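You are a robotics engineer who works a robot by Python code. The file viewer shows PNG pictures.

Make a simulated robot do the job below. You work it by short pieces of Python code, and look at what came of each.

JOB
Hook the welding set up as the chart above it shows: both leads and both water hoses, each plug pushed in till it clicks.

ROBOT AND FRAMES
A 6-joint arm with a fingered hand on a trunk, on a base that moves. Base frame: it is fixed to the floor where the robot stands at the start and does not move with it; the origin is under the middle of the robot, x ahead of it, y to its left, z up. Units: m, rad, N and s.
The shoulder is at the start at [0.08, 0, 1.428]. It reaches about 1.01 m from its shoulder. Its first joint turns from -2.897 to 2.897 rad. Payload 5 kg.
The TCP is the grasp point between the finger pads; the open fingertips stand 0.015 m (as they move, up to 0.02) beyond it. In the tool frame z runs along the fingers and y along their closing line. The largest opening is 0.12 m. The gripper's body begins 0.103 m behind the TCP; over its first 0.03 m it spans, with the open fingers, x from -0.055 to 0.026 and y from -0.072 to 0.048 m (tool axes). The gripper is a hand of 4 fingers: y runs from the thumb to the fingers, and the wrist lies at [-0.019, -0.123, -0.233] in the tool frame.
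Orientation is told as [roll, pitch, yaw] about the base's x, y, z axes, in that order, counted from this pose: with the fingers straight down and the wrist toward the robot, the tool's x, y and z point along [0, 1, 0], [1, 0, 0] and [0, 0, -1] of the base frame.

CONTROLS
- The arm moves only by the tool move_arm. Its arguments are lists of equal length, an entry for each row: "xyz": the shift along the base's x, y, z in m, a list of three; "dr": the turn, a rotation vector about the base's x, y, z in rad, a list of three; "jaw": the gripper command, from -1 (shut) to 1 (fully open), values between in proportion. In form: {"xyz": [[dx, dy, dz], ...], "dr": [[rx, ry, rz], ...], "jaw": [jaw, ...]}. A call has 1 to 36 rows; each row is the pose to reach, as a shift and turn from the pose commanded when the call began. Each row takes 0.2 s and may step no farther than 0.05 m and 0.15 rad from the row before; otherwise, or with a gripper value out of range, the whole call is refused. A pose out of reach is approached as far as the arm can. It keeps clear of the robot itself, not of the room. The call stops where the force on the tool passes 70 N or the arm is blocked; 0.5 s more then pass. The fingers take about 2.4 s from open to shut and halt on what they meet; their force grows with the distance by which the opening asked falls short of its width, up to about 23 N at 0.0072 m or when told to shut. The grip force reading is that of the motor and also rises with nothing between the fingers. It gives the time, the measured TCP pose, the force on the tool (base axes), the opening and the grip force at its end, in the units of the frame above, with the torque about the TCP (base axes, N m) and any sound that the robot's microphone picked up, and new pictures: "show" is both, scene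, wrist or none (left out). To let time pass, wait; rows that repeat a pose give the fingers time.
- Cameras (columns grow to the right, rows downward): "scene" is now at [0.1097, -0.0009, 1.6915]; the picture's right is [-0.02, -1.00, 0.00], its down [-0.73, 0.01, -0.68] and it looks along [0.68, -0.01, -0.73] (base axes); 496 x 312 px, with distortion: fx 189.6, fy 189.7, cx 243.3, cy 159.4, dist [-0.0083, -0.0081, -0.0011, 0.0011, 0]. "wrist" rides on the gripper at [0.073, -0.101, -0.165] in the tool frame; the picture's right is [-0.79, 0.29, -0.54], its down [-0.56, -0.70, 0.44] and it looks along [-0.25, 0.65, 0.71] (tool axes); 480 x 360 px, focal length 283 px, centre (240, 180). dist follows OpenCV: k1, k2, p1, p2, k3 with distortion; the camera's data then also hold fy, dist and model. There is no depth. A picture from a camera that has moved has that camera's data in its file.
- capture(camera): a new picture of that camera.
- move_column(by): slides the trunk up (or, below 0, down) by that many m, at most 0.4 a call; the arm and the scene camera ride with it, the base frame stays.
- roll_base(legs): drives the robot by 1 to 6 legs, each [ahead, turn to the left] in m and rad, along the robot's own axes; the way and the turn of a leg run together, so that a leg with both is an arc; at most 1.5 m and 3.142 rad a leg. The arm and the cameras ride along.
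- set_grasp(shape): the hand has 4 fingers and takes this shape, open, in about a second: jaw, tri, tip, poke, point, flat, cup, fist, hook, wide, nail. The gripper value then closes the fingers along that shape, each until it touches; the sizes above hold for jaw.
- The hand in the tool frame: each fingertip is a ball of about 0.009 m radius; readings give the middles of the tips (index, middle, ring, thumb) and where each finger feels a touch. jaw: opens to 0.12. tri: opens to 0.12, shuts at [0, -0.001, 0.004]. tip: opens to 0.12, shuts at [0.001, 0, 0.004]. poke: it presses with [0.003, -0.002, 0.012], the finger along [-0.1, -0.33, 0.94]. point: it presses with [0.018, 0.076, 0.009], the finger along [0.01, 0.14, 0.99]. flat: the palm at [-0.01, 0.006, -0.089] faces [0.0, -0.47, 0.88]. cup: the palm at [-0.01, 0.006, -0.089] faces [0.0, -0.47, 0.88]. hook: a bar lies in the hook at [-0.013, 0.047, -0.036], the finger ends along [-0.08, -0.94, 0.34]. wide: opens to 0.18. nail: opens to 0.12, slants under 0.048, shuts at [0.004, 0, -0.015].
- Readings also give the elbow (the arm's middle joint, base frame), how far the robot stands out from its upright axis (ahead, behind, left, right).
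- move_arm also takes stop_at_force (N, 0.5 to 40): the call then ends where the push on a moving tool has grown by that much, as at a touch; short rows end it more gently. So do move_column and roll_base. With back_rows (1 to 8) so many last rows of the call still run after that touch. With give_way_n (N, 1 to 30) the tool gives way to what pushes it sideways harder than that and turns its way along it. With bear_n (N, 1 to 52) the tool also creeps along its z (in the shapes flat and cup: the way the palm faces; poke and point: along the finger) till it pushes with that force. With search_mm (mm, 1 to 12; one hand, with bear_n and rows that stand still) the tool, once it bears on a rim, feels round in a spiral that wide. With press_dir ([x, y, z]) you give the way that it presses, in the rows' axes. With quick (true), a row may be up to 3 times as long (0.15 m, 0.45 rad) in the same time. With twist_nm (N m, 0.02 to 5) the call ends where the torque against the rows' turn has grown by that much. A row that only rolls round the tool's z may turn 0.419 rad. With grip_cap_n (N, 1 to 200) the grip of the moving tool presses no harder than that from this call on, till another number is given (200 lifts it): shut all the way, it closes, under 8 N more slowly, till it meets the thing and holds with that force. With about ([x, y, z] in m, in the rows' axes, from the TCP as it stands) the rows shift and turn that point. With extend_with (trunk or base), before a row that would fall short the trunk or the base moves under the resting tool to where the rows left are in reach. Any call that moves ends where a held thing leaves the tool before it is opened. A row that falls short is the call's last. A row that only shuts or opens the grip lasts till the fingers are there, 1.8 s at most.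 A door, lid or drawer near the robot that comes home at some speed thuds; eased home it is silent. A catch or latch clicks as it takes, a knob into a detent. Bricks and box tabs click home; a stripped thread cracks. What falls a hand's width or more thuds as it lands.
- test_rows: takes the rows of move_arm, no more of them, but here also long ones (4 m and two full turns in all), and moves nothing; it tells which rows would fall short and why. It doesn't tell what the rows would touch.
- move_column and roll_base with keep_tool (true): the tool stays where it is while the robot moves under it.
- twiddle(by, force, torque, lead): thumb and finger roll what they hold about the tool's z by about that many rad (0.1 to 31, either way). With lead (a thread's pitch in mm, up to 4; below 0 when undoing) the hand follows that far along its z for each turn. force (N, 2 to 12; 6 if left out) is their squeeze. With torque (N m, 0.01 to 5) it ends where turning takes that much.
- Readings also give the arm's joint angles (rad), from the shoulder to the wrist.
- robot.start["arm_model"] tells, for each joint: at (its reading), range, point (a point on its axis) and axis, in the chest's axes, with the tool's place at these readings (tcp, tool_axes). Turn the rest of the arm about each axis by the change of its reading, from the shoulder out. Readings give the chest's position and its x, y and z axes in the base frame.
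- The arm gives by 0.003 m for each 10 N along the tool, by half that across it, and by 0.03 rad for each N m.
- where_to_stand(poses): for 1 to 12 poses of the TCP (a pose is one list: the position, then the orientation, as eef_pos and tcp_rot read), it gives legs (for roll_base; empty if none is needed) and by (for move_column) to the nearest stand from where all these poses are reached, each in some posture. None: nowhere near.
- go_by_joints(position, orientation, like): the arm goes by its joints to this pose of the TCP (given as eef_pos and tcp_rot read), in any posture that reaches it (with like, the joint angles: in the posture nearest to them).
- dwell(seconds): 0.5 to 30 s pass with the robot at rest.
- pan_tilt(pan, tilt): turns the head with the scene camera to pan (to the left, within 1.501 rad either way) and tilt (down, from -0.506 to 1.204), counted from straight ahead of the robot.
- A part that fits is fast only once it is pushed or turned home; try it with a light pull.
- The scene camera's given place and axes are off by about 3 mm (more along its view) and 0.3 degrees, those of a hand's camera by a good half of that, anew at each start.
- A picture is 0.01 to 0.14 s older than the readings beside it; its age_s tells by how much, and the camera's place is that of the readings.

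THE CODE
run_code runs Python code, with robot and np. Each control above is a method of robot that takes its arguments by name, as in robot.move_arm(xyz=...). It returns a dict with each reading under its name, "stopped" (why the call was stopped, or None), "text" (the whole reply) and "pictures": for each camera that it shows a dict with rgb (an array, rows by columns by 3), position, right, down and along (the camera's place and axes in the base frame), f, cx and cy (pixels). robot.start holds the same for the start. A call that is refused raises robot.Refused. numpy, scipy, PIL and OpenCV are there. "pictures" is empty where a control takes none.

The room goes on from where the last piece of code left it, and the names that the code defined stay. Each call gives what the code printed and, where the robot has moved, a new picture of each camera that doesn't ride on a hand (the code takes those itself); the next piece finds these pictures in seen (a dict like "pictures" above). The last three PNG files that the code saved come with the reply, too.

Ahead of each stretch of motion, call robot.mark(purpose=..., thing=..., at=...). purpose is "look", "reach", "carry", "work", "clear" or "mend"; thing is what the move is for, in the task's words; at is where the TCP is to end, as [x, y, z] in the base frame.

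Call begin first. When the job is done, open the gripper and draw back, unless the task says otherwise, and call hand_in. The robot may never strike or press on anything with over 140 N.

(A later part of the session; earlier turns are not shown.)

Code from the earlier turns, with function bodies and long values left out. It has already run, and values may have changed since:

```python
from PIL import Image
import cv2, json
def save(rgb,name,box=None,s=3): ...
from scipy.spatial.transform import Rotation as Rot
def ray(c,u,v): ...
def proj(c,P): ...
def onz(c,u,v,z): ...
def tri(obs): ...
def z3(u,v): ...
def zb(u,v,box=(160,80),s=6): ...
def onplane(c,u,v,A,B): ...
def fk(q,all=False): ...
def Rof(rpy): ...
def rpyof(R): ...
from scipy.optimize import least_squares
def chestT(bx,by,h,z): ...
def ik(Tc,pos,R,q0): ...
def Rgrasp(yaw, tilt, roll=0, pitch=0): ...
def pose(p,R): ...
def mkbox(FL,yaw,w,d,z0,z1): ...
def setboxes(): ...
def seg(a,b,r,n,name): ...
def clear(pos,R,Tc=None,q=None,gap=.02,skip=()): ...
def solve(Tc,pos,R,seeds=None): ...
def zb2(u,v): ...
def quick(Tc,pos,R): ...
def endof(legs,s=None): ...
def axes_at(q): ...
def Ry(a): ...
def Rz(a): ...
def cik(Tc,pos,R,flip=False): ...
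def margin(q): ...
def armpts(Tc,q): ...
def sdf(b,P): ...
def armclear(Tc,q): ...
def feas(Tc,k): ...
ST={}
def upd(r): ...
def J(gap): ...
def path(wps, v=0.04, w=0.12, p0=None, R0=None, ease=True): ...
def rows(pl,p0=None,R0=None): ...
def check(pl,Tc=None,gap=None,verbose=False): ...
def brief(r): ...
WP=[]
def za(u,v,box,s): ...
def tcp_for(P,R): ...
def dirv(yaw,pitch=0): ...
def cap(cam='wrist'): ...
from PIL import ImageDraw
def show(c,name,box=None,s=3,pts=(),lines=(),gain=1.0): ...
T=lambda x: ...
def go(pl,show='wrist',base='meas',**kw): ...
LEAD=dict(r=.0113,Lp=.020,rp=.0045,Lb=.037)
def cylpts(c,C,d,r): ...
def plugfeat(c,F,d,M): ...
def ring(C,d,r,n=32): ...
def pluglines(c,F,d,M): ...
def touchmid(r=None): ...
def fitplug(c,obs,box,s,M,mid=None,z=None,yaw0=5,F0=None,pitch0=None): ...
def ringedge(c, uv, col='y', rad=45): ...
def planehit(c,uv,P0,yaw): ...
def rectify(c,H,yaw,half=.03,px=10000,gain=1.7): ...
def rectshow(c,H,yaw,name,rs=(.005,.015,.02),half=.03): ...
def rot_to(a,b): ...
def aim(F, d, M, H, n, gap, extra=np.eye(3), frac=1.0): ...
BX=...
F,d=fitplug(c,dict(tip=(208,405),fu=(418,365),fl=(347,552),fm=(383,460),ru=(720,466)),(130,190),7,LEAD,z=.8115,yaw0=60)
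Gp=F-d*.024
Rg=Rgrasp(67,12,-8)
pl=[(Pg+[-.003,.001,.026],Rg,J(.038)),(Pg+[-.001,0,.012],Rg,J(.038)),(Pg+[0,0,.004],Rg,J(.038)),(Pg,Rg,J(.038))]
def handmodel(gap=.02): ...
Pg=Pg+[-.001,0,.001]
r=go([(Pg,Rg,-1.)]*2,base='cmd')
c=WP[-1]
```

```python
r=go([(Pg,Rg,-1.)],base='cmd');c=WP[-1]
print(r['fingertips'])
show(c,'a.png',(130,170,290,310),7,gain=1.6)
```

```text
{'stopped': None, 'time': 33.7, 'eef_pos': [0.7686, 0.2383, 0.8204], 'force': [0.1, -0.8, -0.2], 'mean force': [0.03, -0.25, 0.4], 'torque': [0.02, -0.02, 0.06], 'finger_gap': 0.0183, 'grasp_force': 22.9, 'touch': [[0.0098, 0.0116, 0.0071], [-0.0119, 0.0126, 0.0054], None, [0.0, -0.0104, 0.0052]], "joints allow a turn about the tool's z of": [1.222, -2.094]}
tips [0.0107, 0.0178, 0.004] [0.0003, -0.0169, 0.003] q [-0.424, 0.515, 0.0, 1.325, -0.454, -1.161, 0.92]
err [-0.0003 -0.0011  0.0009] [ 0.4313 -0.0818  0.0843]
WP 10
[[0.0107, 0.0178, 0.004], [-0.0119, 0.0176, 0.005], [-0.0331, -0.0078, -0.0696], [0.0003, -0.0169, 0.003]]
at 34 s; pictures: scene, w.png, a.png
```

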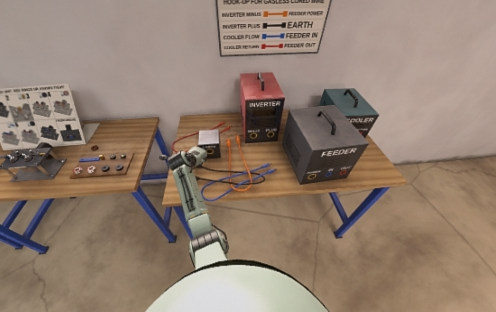

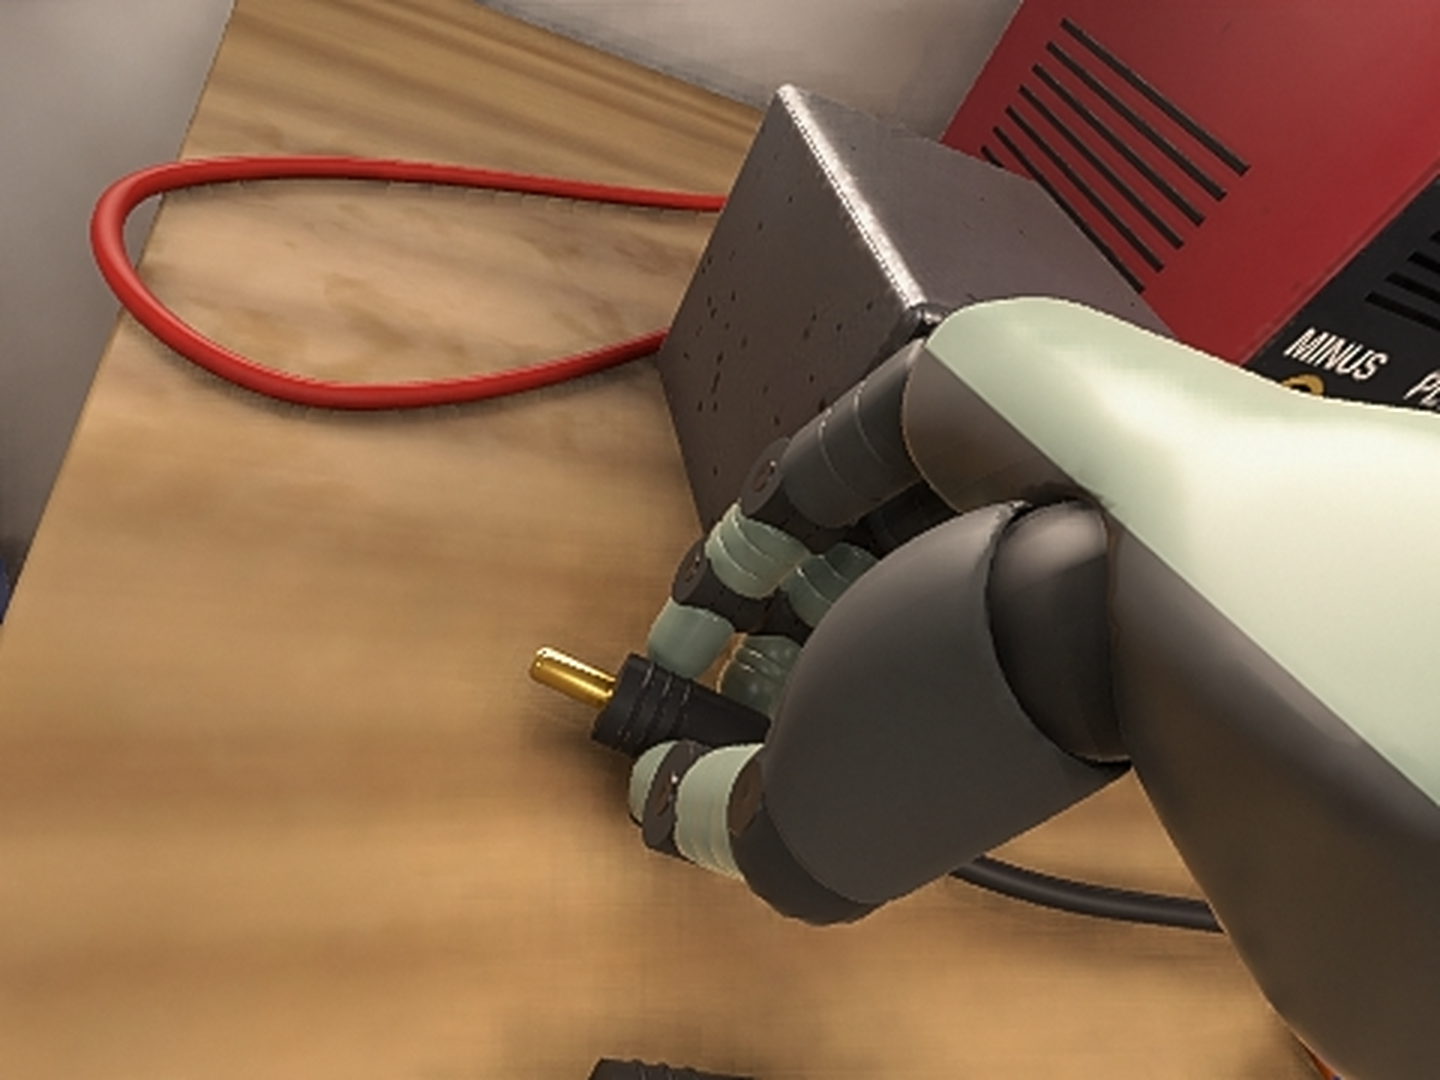

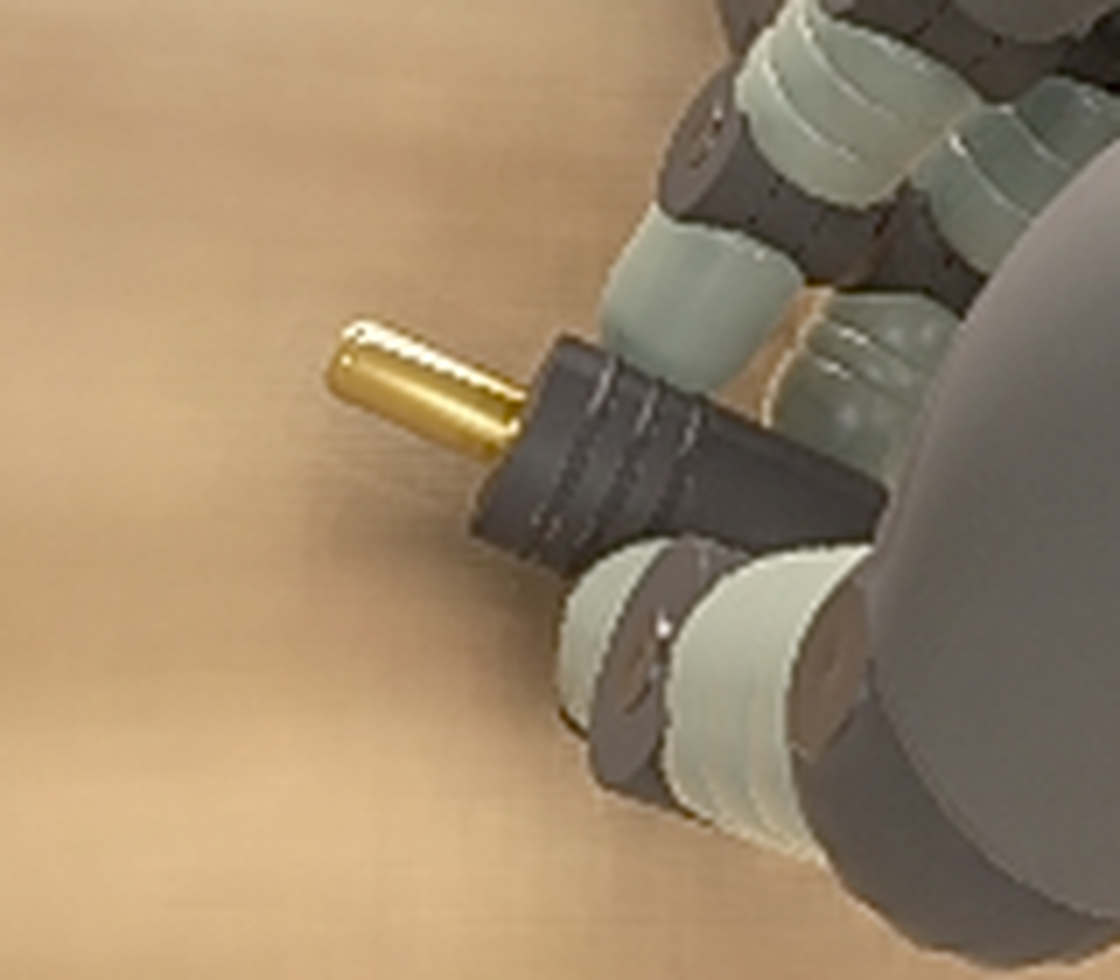

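```python
def gray(c):
    if 'g' not in c: c['g']=cv2.cvtColor(c['rgb'],cv2.COLOR_RGB2GRAY).astype(np.float32)
    return c['g']
def patch(c,P,a,b,half,res):
    t=np.arange(-half,half+1)*res;G_=P+t[None,:,None]*a+t[:,None,None]*b
    uv=proj(c,G_.reshape(-1,3)).reshape(len(t),len(t),2).astype(np.float32)
    ok=uv[...,0].min()>1 and uv[...,1].min()>1 and uv[...,0].max()<478 and uv[...,1].max()<358
    return cv2.remap(gray(c),uv[...,0],uv[...,1],cv2.INTER_CUBIC),ok
def track(ref,P,a,b,views,size=.008,srch=.012,thr=.8):
    res=size/20;t,ok=patch(ref,P,a,b,20,res);out=[]
    if not ok: return out
    t=cv2.GaussianBlur(t,(0,0),1.5);n=np.cross(a,b)
    for i,c in views:
        v=c['position']-P
        if (P-c['position'])@c['along']<.05 or abs(v@n)/np.linalg.norm(v)<.15: continue
        k=int(srch/res);im,_=patch(c,P,a,b,20+k,res);im=cv2.GaussianBlur(im,(0,0),1.5)
        m=cv2.matchTemplate(im,t,cv2.TM_CCOEFF_NORMED);y,x=np.unravel_index(m.argmax(),m.shape)
        if m[y,x]<thr or min(x,y)==0 or max(x,y)==2*k: continue
        Q=P+(x-k)*res*a+(y-k)*res*b
        if not patch(c,Q,a,b,20,res)[1]: continue
        out.append((i,proj(c,Q),float(m[y,x])))
    return out
Z=np.array([0,0,1.]);ex=dirv(4.8);ey=dirv(94.8)
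def hit(c,uv,P0,n): o,d=ray(c,*uv);return o+d*((np.array(P0)-o)@n)/(d@n)
feats=[]
def addf(ri,uv,P0,a,b,vs,size,srch=.008,name=''):
    P=hit(WP[ri],z3(*uv),P0,np.cross(a,b));o=track(WP[ri],P,a,b,[(i,WP[i]) for i in vs],size,srch,.72)
    print(name,P,[(i,round(s,2)) for i,_,s in o])
    if len(o)>=2: feats.append(dict(P=P,obs=[(i,uv_) for i,uv_,_ in o],name=name))
V=[0,2,4,6,7,10]
for uv in [(330,452),(385,457),(400,497),(238,602)]: addf(4,uv,[.87,.17,.909],ex,ey,V,.007,name='etop')
for uv in [(345,660),(380,600)]: addf(4,uv,[.8285,.168,.85],ey,Z,V,.008,name='eltr')
for uv in [(633,372),(632,450),(625,320)]: addf(7,uv,[.87,.2265,.85],ex,Z,V,.01,name='eleft')
for uv in [(307,183),(290,121),(270,52)]: addf(4,uv,[.954,-.025,.85],ex,Z,V,.012,.008,name='ivent')
for uv in [(905,125),(940,62)]: addf(7,uv,[.954,-.025,.85],ex,Z,V,.012,.008,name='ivent2')
for uv in [(495,75),(507,150)]: addf(4,uv,[.954,-.025,.85],ey,Z,V,.022,.012,name='minus')
for uv in [(1072,124),(760,72)]: addf(4,uv,[.647,-.293,.85],dirv(8),Z,V,.014,.008,name='fvent')
```

```text
etop [0.8483 0.1645 0.909 ] [(4, 1.0), (6, 0.99)]
etop [0.8372 0.1608 0.909 ] [(4, 1.0), (6, 0.97)]
etop [0.8274 0.1692 0.909 ] [(2, 0.81), (4, 0.98)]
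etop [0.8371 0.2034 0.909 ] [(4, 1.0), (6, 0.98)]
eltr [0.8261 0.1964 0.8876] [(2, 0.98), (4, 1.0)]
eltr [0.8273 0.1825 0.8905] [(4, 1.0)]
eleft [0.9123 0.2301 0.8395] [(7, 0.99), (10, 0.86)]
eleft [0.8905 0.2282 0.8232] [(4, 0.83), (6, 0.86), (7, 0.99), (10, 0.94)]
eleft [0.9334 0.2318 0.8451] [(7, 1.0), (10, 0.96)]
ivent [ 1.0267 -0.0189  0.8476] [(4, 0.99), (6, 0.98)]
ivent [ 1.026  -0.019   0.8745] [(0, 0.95), (4, 0.99), (6, 0.96), (7, 0.97), (10, 0.98)]
ivent [ 1.0258 -0.019   0.9011] [(0, 0.94), (4, 0.99), (7, 0.96), (10, 0.97)]
ivent2 [ 1.2114 -0.0034  0.8472] [(2, 0.95), (7, 1.0), (10, 0.73)]
ivent2 [ 1.2117 -0.0034  0.8889] [(0, 0.97), (7, 1.0), (10, 0.98)]
minus [ 0.958  -0.0726  0.8899] []
minus [ 0.9582 -0.0755  0.8566] [(4, 1.0), (6, 0.98)]
fvent [ 0.7172 -0.2831  0.8484] [(4, 1.0), (6, 0.99)]
fvent [ 0.8984 -0.2577  0.8476] [(4, 1.0), (6, 0.98)]
at 34 s; pictures: none, as the robot has not moved
```

```python
def campose(c): return np.array([c['right'],c['down'],c['along']]).T
def corr(c,m,e=np.zeros(6)):
    Rc=campose(c);u_,_,v_=np.linalg.svd(Rc);Rc=u_@v_
    R=Rc@Rot.from_rotvec(m[3:]+e[3:]).as_matrix();o=dict(c);o['position']=c['position']+Rc@(m[:3]+e[:3]);o['right'],o['down'],o['along']=R.T;return o
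def pproj(c,P):
    w=P-c['position'];z=w@c['along'];return np.array([c['cx']+c['f']*(w@c['right'])/z,c['cy']+c['f']*(w@c['down'])/z])
man=[dict(P=np.array([.825,.2216,.908]),obs=[(0,z3(700,487)),(2,z3(758,210)),(4,z3(218,708)),(6,z3(350,815)),(10,z3(915,312))],name='eTL',sd=1.2),
 dict(P=np.array([.939,.232,.908]),obs=[(0,z3(749,276)),(2,z3(838,33)),(7,z3(686,150)),(10,z3(786,84))],name='eBL',sd=1.2),
 dict(P=np.array([.829,.166,.855]),obs=[(4,za(257,378,(120,170),9)),(5,za(349,513,(120,170),9))],name='hole',sd=.4),
 dict(P=np.array([.6927,.2629,.81]),obs=[(0,z3(421,1032)),(2,z3(331,917))],name='bk2',sd=.7),
 dict(P=np.array([.757,.248,.81]),obs=[(0,za(490,245,(130,250),9)),(2,za(273,420,(140,170),7))],name='bk1',sd=.5),
 dict(P=np.array([.787,.281,.81]),obs=[(7,za(208,405,(130,190),7)),(8,za(330,352,(130,170),7))],name='bk1b',sd=.5)]
def BA(FS,smount=(.002,.002,.004,.004,.004,.004)):
    vs=sorted({i for f in FS for i,_ in f['obs']});nv=len(vs)
    def res(x):
        m=x[:6];E=x[6:6+6*nv].reshape(nv,6);Ps=x[6+6*nv:].reshape(-1,3);C={v:corr(WP[v],m,E[k]) for k,v in enumerate(vs)};e=[]
        for f,P in zip(FS,Ps):
            for i,uv in f['obs']: e+=list((pproj(C[i],P)-np.array(uv))/f.get('sd',.4))
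        return np.r_[e,m/np.array(smount),(E/np.array([.0005]*3+[.0015]*3)).ravel()]
    x0=np.r_[np.zeros(6+6*nv),np.concatenate([f['P'] for f in FS])]
    s=least_squares(res,x0,x_scale=.001,loss='soft_l1');sd=np.sqrt(np.diag(np.linalg.inv(s.jac.T@s.jac)))
    print('mount',s.x[:6],'sd',sd[:6],'cost',s.cost)
    for f,P,d_ in zip(FS,s.x[6+6*nv:].reshape(-1,3),sd[6+6*nv:].reshape(-1,3)): print(f['name'],P,d_)
    return s.x[:6]
MOUNT=BA(feats+man)
```

```text
mount [ 0.0004  0.0004  0.0017 -0.0011  0.0013 -0.0014] sd [0.0009 0.0016 0.0025 0.0031 0.0027 0.0029] cost 19.345144532303955
etop [0.8454 0.1645 0.9096] [0.0016 0.0013 0.0024]
etop [0.8346 0.1607 0.9094] [0.0015 0.0013 0.0024]
etop [0.8329 0.1606 0.902 ] [0.0014 0.0008 0.0022]
etop [0.8345 0.2028 0.9094] [0.0015 0.001  0.0023]
eltr [0.8235 0.196  0.8884] [0.0012 0.0008 0.0021]
eleft [0.9042 0.2324 0.8453] [0.004  0.0018 0.0031]
eleft [0.8869 0.2291 0.8263] [0.0018 0.001  0.002 ]
eleft [0.9278 0.2329 0.8484] [0.0045 0.0019 0.0031]
ivent [ 1.0162 -0.0115  0.8517] [0.0051 0.0049 0.0036]
ivent [ 1.0177 -0.014   0.8767] [0.0031 0.0023 0.0022]
ivent [ 1.0183 -0.0144  0.9023] [0.0032 0.0023 0.0023]
ivent2 [1.1976 0.0037 0.851 ] [0.0068 0.0033 0.0025]
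ivent2 [1.1994 0.0029 0.8911] [0.0058 0.0028 0.0026]
minus [ 0.9515 -0.069   0.8594] [0.0041 0.0061 0.0036]
fvent [ 0.7161 -0.271   0.8524] [0.0021 0.0132 0.0049]
fvent [ 0.8914 -0.242   0.8527] [0.004  0.012  0.0047]
eTL [0.8232 0.2206 0.9073] [0.0012 0.0009 0.0022]
eBL [0.9366 0.2311 0.9078] [0.0029 0.0014 0.0023]
hole [0.8247 0.1679 0.8601] [0.0019 0.0018 0.0042]
bk2 [0.6926 0.2601 0.8078] [0.0015 0.0026 0.0067]
bk1 [0.7558 0.2464 0.8067] [0.0024 0.0018 0.0053]
bk1b [0.7879 0.2799 0.8089] [0.003  0.0016 0.0053]
at 34 s; pictures: none, as the robot has not moved
```

```python
c4=corr(WP[4],MOUNT)
for x0 in (.8245,.826,.8275,.829):
    P0=[x0,.167,.85]
    print(x0,'hole',planehit(c4,za(257,378,(120,170),9),P0,4.8),[planehit(c4,z3(*uv),P0,4.8)[1:] for uv in [(222,716),(513,356),(375,925),(546,617)]])
H=planehit(c4,za(257,378,(120,170),9),[.827,.167,.85],4.8)
im=Image.fromarray(rectify(c4,H,4.8,half=.07,px=7000));d_=ImageDraw.Draw(im)
for k in range(-7,8): d_.line([490+70*k,0,490+70*k,20],fill=(0,255,0));d_.line([0,490+70*k,20,490+70*k],fill=(0,255,0))
im.save('a.png')
F,d=fitplug(corr(WP[10],MOUNT),dict(tip=(333,352),fu=(563,335),fl=(470,527),fm=(512,430),ru=(880,485)),(130,170),7,LEAD,z=.812,yaw0=67)
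print(ST['R'].T@(F-ST['p']),ST['R'].T@d)
```

```text
0.8245 hole [0.8243 0.1694 0.8618] [array([0.2227, 0.9111]), array([0.1216, 0.9114]), array([0.2219, 0.8076]), array([0.1223, 0.8093])]
0.826 hole [0.8259 0.1679 0.8588] [array([0.2221, 0.9089]), array([0.1193, 0.9093]), array([0.2213, 0.8036]), array([0.1199, 0.8054])]
0.8275 hole [0.8276 0.1663 0.8558] [array([0.2214, 0.9068]), array([0.1169, 0.9071]), array([0.2206, 0.7997]), array([0.1176, 0.8015])]
0.829 hole [0.8292 0.1648 0.8528] [array([0.2208, 0.9046]), array([0.1145, 0.905 ]), array([0.2199, 0.7958]), array([0.1152, 0.7976])]
F [0.7794 0.2627 0.8119] yaw 66.6 pitch -1.3 sd [0.0004 0.0002 0.0005 0.7273 0.7819] res [ 0.8 -1.4 -0.3 -1.1 -1.8  2.   1.5  0.9 -0.2 -0.5 -0.2 -1.3]
[ 0.0242 -0.0008  0.014 ] [0.9713 0.0034 0.2378]
at 34 s; pictures: a.png
```

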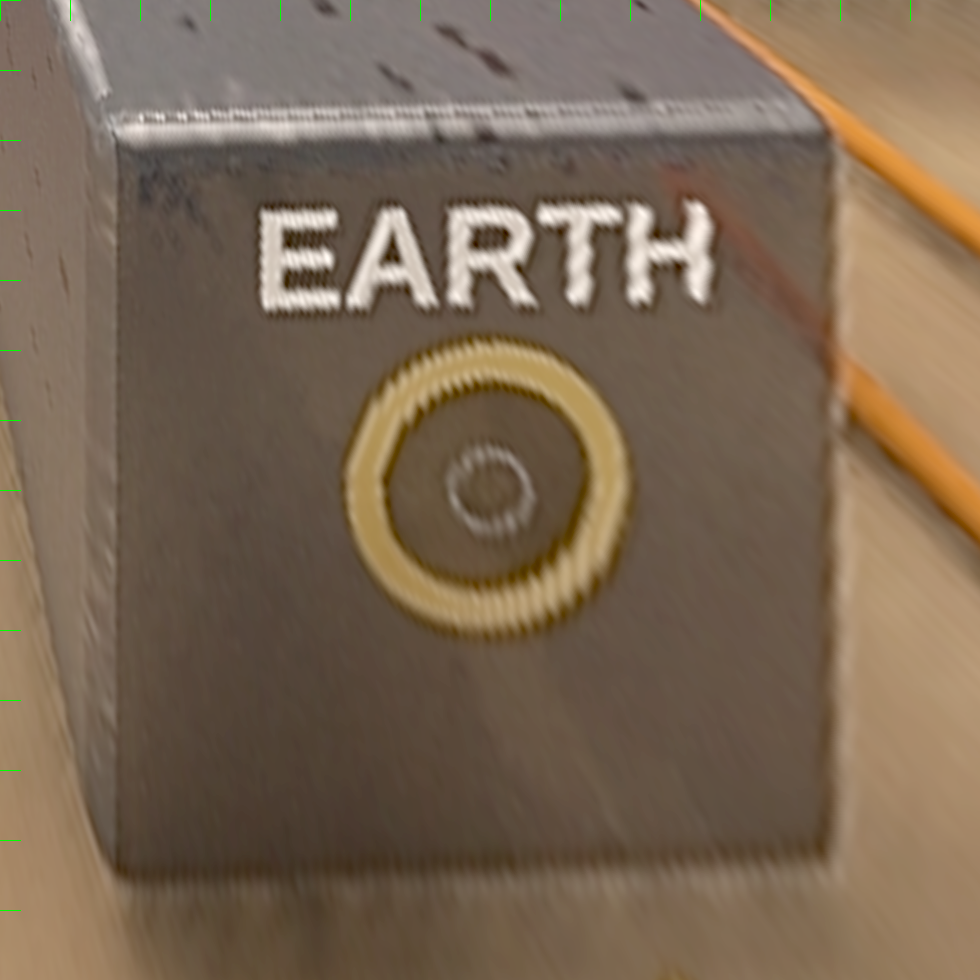

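```python
IH={}
def setinhand(F,d,M,c=None):
    p,R=(ST['p'],ST['R']) if c is None else (c['p'],c['R'])
    IH.update(F=R.T@(F-p),d=R.T@d,M=M);print('in hand F',IH['F'],'d',IH['d'],'tilt %.1f skew %.1f'%(np.degrees(np.arctan2(IH['d'][2],IH['d'][0])),np.degrees(np.arcsin(-IH['d'][1]))))
def holdR(yaw,roll=0,pitch=0):
    # tool rotation that points the held plug along yaw/pitch
    return Rgrasp(yaw,0,roll,pitch)@rot_to(IH['d'],np.array([1.,0,0]))
def holdpose(tip,yaw,roll=0,pitch=0):
    R=holdR(yaw,roll,pitch);return np.array(tip)-R@(IH['F']+IH['d']*IH['M']['Lp']),R
setinhand(F,d,LEAD)
HE=np.array([.827,.167,.857]);yE=5.1
P1,R1=holdpose(HE-dirv(yE)*.02,yE,0)
pl=path([(Pg+[-.012,-.012,.022],Rgrasp(60,12,-7),-1.),([.752,.185,.858],Rgrasp(30,13,-3),-1.),(P1,R1,-1.)],v=.025,w=.09)
check(pl)
robot.mark(purpose='carry',thing='plug of the black lead to EARTH',at=list(map(float,P1)))
r=go(pl);c=WP[-1];print(r['fingertips'])
show(c,'a.png',(130,160,290,270),9,gain=1.7)
```

```text
in hand F [ 0.0242 -0.0008  0.014 ] d [0.9713 0.0034 0.2378] tilt 13.8 skew -0.2
rows 14 joint margin 0.24 at 13 clear (0.011, 'index', 'earth') at 0 max dq 0.08 end q [-0.44  0.79  0.    1.01 -0.7  -1.77  1.84]
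{'stopped': None, 'time': 36.8, 'eef_pos': [0.761, 0.161, 0.864], 'force': [1.4, 0.0, -1.0], 'torque': [-0.01, 0.0, 0.08], 'finger_gap': 0.0176, 'grasp_force': 22.6, 'touch': [[0.0099, 0.0105, 0.0059], [-0.0113, 0.0121, 0.0054], None, [0.0003, -0.0099, 0.0055]], "joints allow a turn about the tool's z of": [0.524, -3.665]}
tips [0.0105, 0.0162, 0.004] [0.0, -0.0174, 0.004] q [-0.435, 0.787, 0.0, 1.009, -0.7, -1.766, 1.84]
err [ 0.0005  0.0008 -0.0009] [-0.0393  0.0579  0.0789]
WP 11
[[0.0105, 0.0162, 0.004], [-0.0119, 0.0176, 0.005], [-0.0328, -0.0045, -0.078], [0.0, -0.0174, 0.004]]
at 37 s; pictures: scene, w.png, a.png
```

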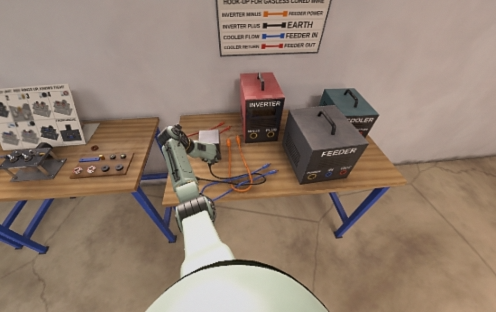

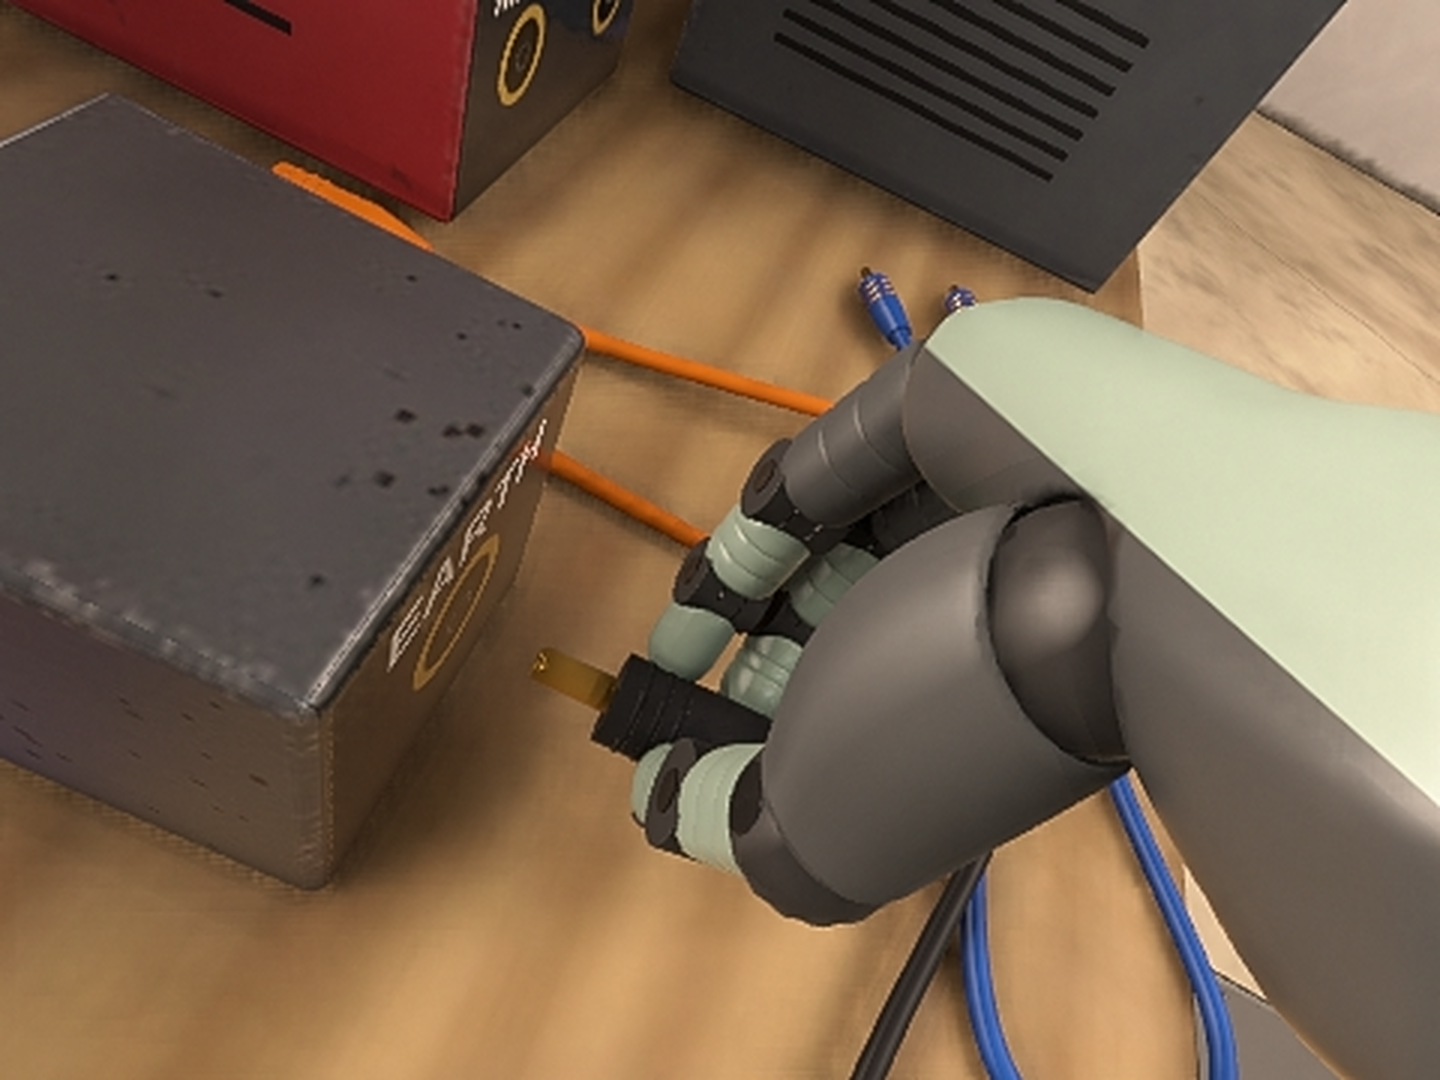

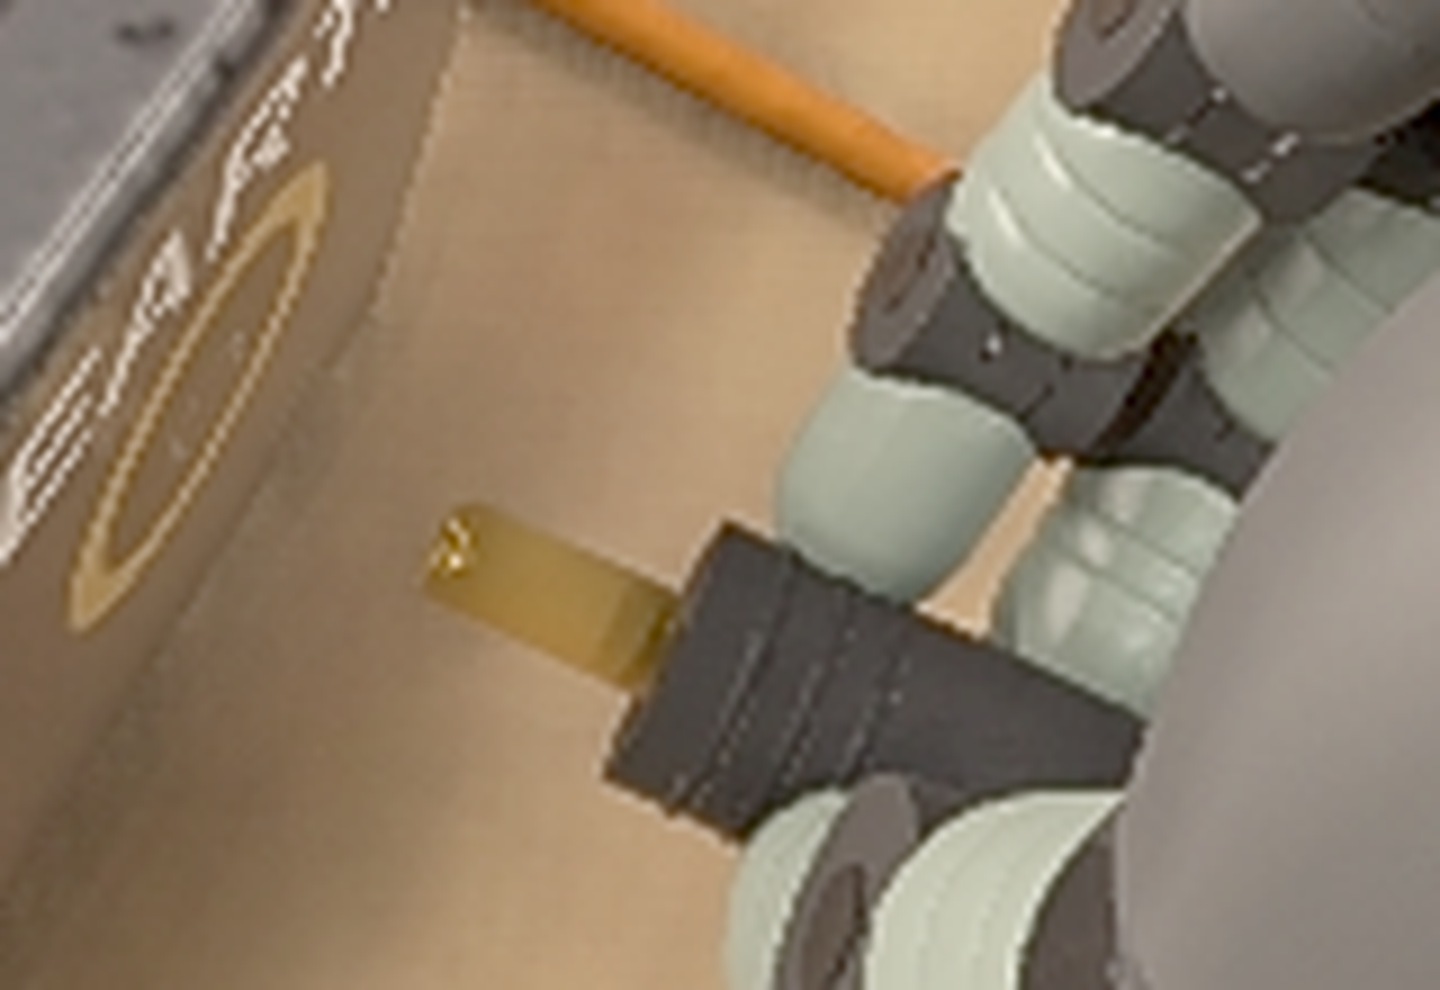

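```python
cc=corr(c,MOUNT);bx=(130,160)
print(tri([(c4,*za(257,378,(120,170),9)),(cc,*za(204,396,bx,9))]),tri([(c4,*za(257,378,(120,170),9)),(cc,*za(204,396,bx,9)),(corr(WP[5],MOUNT),*za(349,513,(120,170),9))]))
def tmid(r=None):
    r=r or ST['r'];t=r['touch'];f=[np.array(x) for x in t[:2] if x is not None]
    return np.array(r['eef_pos'])+Rof(r['tcp_rot'])@((np.mean(f,0)+np.array(t[3]))/2)
Fp=ST['p']+ST['R']@IH['F'];dp=ST['R']@IH['d'];print(Fp,dp)
F,d=fitplug(cc,dict(tip=(437,543),fu=(727,520),fl=(605,772),fm=(664,645),ru=(1143,722)),bx,9,LEAD,mid=Fp-dp*.026)
show(cc,'a.png',(130,160,290,270),9,gain=1.7,lines=pluglines(cc,F,d,LEAD)+[ring(HE,dirv(yE),.0205),ring(HE,dirv(yE),.0155),[F,F+d*.045]],pts=[HE])
print('line hits',F+d*((HE-F)@dirv(yE))/(d@dirv(yE)),tmid())
```

```text
(array([0.8256, 0.1686, 0.8592]), [0.0004, 0.0004]) (array([0.8249, 0.1689, 0.8606]), [0.0001, 0.0008, 0.0008])
[0.7877 0.1643 0.8561] [ 0.9959  0.0903 -0.0011]
F [0.7845 0.1651 0.8543] yaw 3.3 pitch -3.1 sd [0.0002 0.0005 0.0008 0.8857 1.4872] res [ 1.3 -0.7  0.5 -0.2 -0.4  1.3  0.   0.1 -1.  -1.5  0.2 -2.2  0.7]
pinch behind front 0.0230
line hits [0.8269 0.1676 0.852 ] [0.7622 0.1604 0.8585]
at 37 s; pictures: a.png
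```

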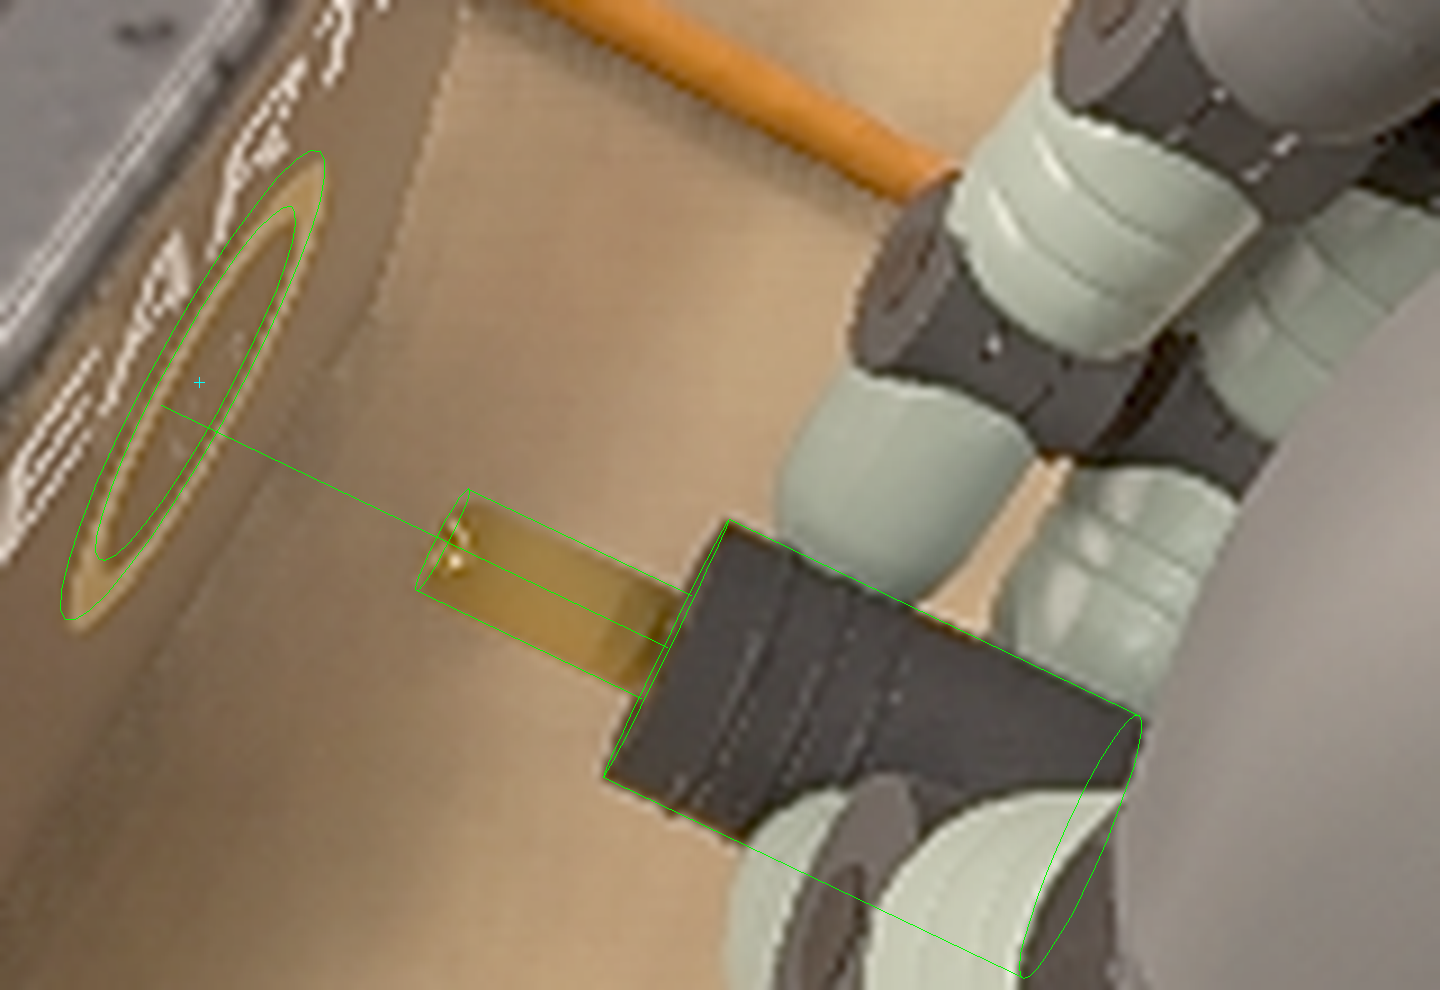

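```python
nE=dirv(yE)
p0=ST['p']+[0,-.0004,.0035];R0_=ST['R']
robot.mark(purpose='work',thing='plug of the black lead into EARTH',at=list(map(float,p0+nE*.042)))
pl=[(p0+nE*s,R0_,-1.) for s in (.005,.010,.015,.018,.021,.024,.027,.030)]
r=go(pl,stop_at_force=4);c=WP[-1];print(r['text'])
print('advance',(ST['p']-p0)@nE)
show(c,'a.png',(130,160,290,270),9,gain=1.7)
```

```text
{'stopped': "stopped in row 8: the force on the tool changed by as much as was asked; the commanded pose now lies on the row's line, as far along as the tool got", 'time': 39.3, 'eef_pos': [0.7883, 0.1621, 0.8681], 'force': [0.0, -1.7, 0.1], 'torque': [-0.01, -0.06, 0.02], 'finger_gap': 0.0164, 'grasp_force': 22.9, 'touch': [[0.0098, 0.009, 0.006], [-0.0129, 0.0121, 0.0052], None, [-0.0005, -0.0101, 0.0048]], "joints allow a turn about the tool's z of": [0.349, -3.491], 'stopped in row 8': "the force on the tool changed by as much as was asked; the commanded pose now lies on the row's line, as far along as the tool got"}
tips [0.0105, 0.0162, 0.004] [0.0, -0.0174, 0.004] q [-0.421, 0.892, 0.0, 0.813, -0.691, -1.693, 1.894]
err [-0.0026 -0.0012  0.0006] [ 0.0052 -0.0571 -0.2864]
WP 12
time: 39.3
eef_pos: [0.7883, 0.1621, 0.8681]
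tcp_rot: [0.24, -0.001, -1.482]
force: [0.0, -1.7, 0.1]
torque: [-0.01, -0.06, 0.02]
finger_gap: 0.0164
grasp_force: 22.9
shape: tri
fingertips: [[0.0105, 0.0162, 0.004], [-0.0119, 0.0176, 0.005], [-0.0328, -0.0045, -0.078], [0.0, -0.0174, 0.004]]
touch: [[0.0098, 0.009, 0.006], [-0.0129, 0.0121, 0.0052], -, [-0.0005, -0.0101, 0.0048]]
joint angles: [-0.421, 0.892, 0.0, 0.813, -0.691, -1.693, 1.894]
elbow: [0.3929, 0.1392, 1.0784]
joints allow a turn about the tool's z of: [0.349, -3.491]
trunk travel left (down, up): [-0.586, 0.254]
robot x, y, heading: [0.0018, -0.0021, -0.004]
stands out: [0.823, 0.296, 0.343, 0.338]
chest position: [0.0009, -0.0005, 1.3069]
chest axes: [[1.0, -0.0001, 0.0001], [0.0001, 1.0, 0.0001], [-0.0001, -0.0001, 1.0]]
head pan, tilt: [-0.017, 0.822]
stopped in row 8: the force on the tool changed by as much as was asked; the commanded pose now lies on the row's line, as far along as the tool got
advance 0.027325262531013663
at 39 s; pictures: scene, w.png, a.png
```

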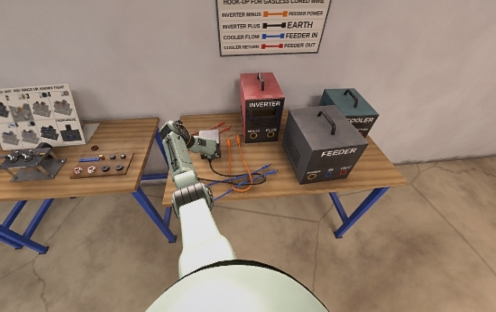

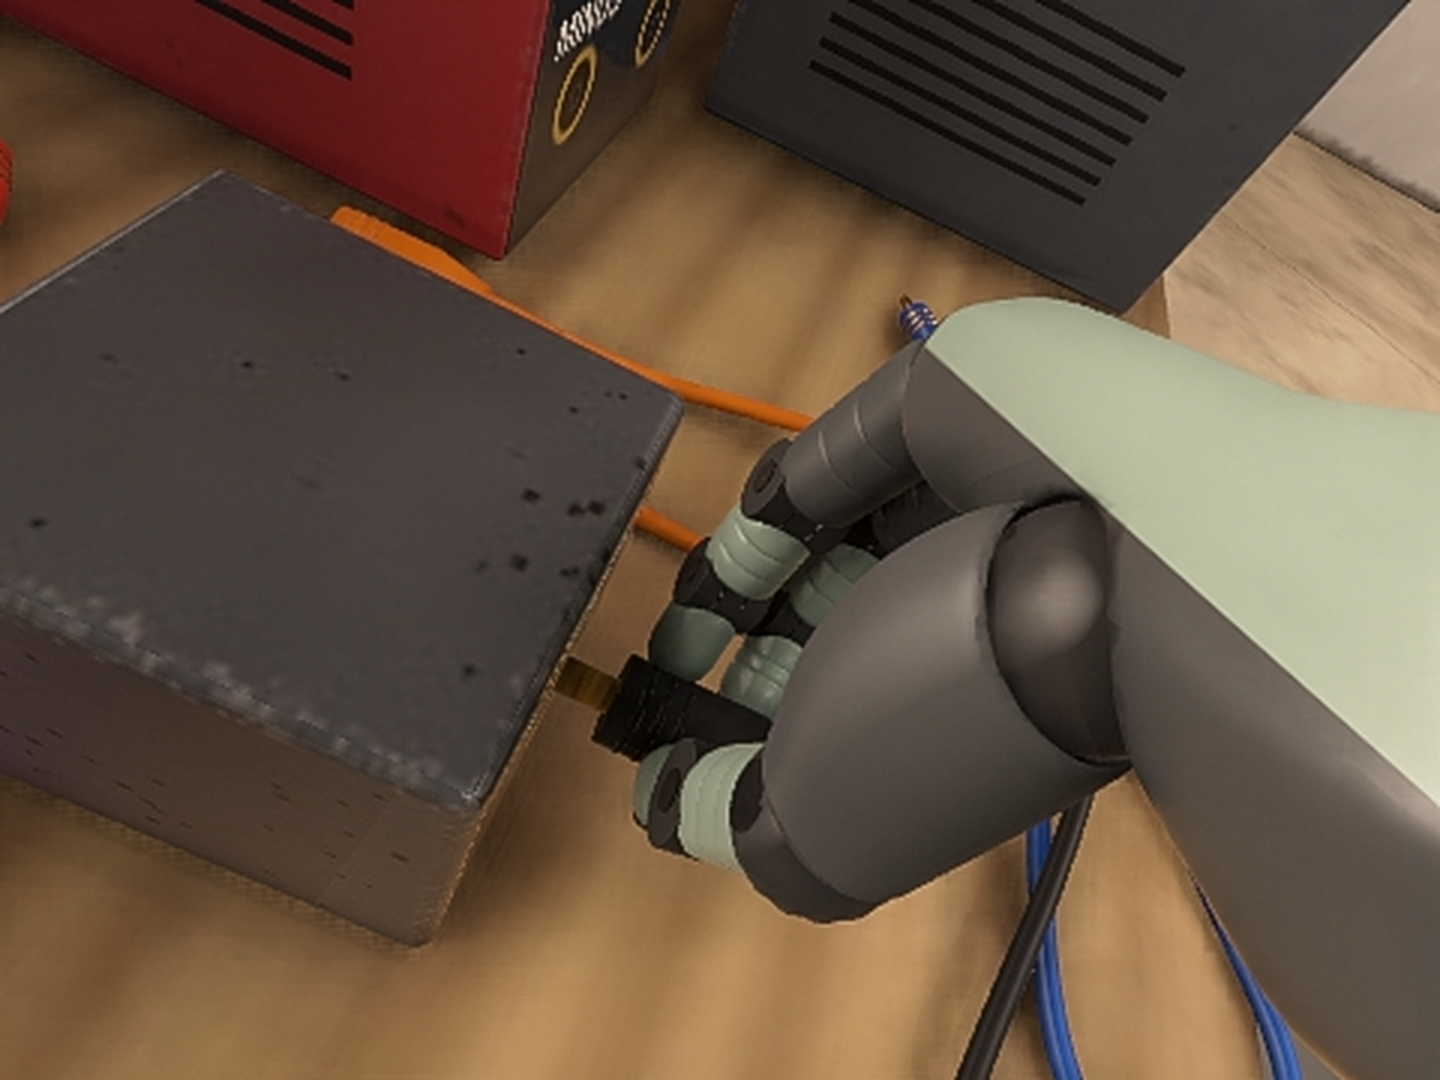

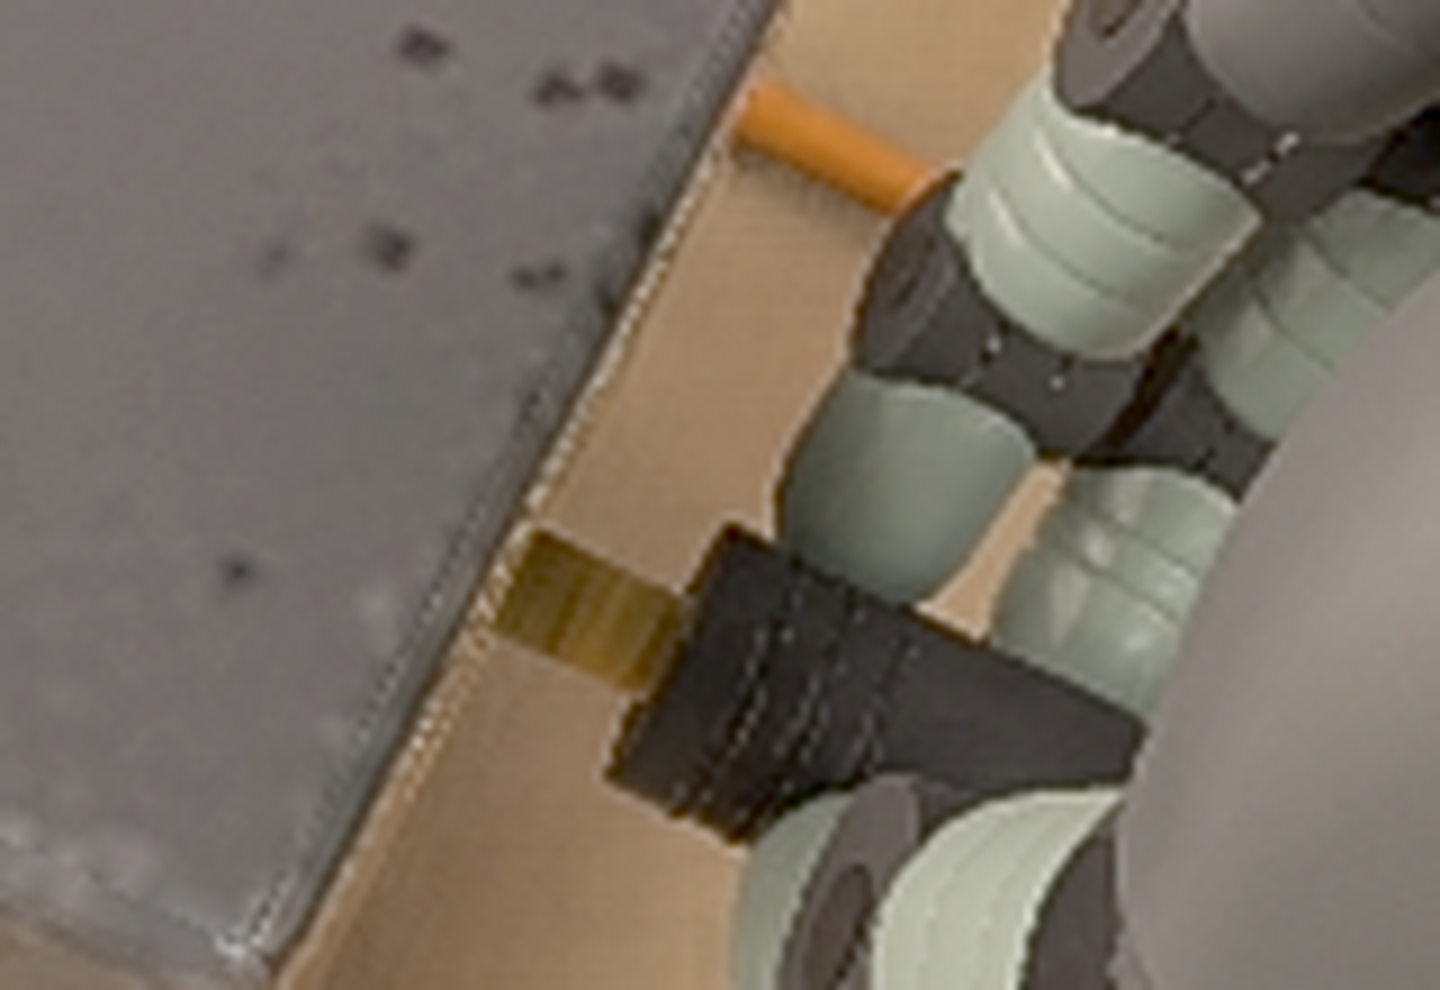

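```python
ST['cp'],ST['cR']=ST['p'].copy(),ST['R'].copy();p1=ST['p'].copy();R1=ST['R']
pl=[(p1+nE*s,R1,-1.) for s in (.003,.006,.009,.012,.014,.016,.018)]
r=go(pl,stop_at_force=22);c=WP[-1];print(r['text'])
print('advance',(ST['p']-p1)@nE)
show(c,'a.png',(130,160,290,270),9,gain=1.7)
```

```text
{'stopped': None, 'time': 41.0, 'eef_pos': [0.7984, 0.1632, 0.8682], 'force': [-17.4, -3.1, 0.6], 'torque': [-0.05, 0.06, -0.13], 'finger_gap': 0.0165, 'grasp_force': 22.8, 'touch': [[0.0097, 0.0106, 0.0061], [-0.0131, 0.0113, 0.005], None, [-0.0028, -0.0099, 0.0051]], "joints allow a turn about the tool's z of": [0.175, -3.316]}
tips [0.0105, 0.0162, 0.004] [-0.0026, -0.0172, 0.0027] q [-0.414, 0.965, 0.0, 0.667, -0.686, -1.646, 1.932]
err [-0.0078 -0.0005  0.0001] [-0.282   0.6084 -0.403 ]
WP 13
time: 41.0
eef_pos: [0.7984, 0.1632, 0.8682]
tcp_rot: [0.229, -0.005, -1.489]
force: [-17.4, -3.1, 0.6]
torque: [-0.05, 0.06, -0.13]
finger_gap: 0.0165
grasp_force: 22.8
shape: tri
fingertips: [[0.0105, 0.0162, 0.004], [-0.0119, 0.0176, 0.005], [-0.0328, -0.0045, -0.078], [-0.0026, -0.0172, 0.0027]]
touch: [[0.0097, 0.0106, 0.0061], [-0.0131, 0.0113, 0.005], -, [-0.0028, -0.0099, 0.0051]]
joint angles: [-0.414, 0.965, 0.0, 0.667, -0.686, -1.646, 1.932]
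elbow: [0.4046, 0.1439, 1.1075]
joints allow a turn about the tool's z of: [0.175, -3.316]
trunk travel left (down, up): [-0.586, 0.254]
robot x, y, heading: [0.0017, -0.0021, -0.004]
stands out: [0.837, 0.296, 0.346, 0.338]
chest position: [-0.0028, -0.0001, 1.307]
chest axes: [[1.0, 0.0, 0.0021], [0.0, 1.0, 0.0005], [-0.0021, -0.0005, 1.0]]
head pan, tilt: [-0.017, 0.822]
advance 0.010157798487201858
at 41 s; pictures: scene, w.png, a.png
```

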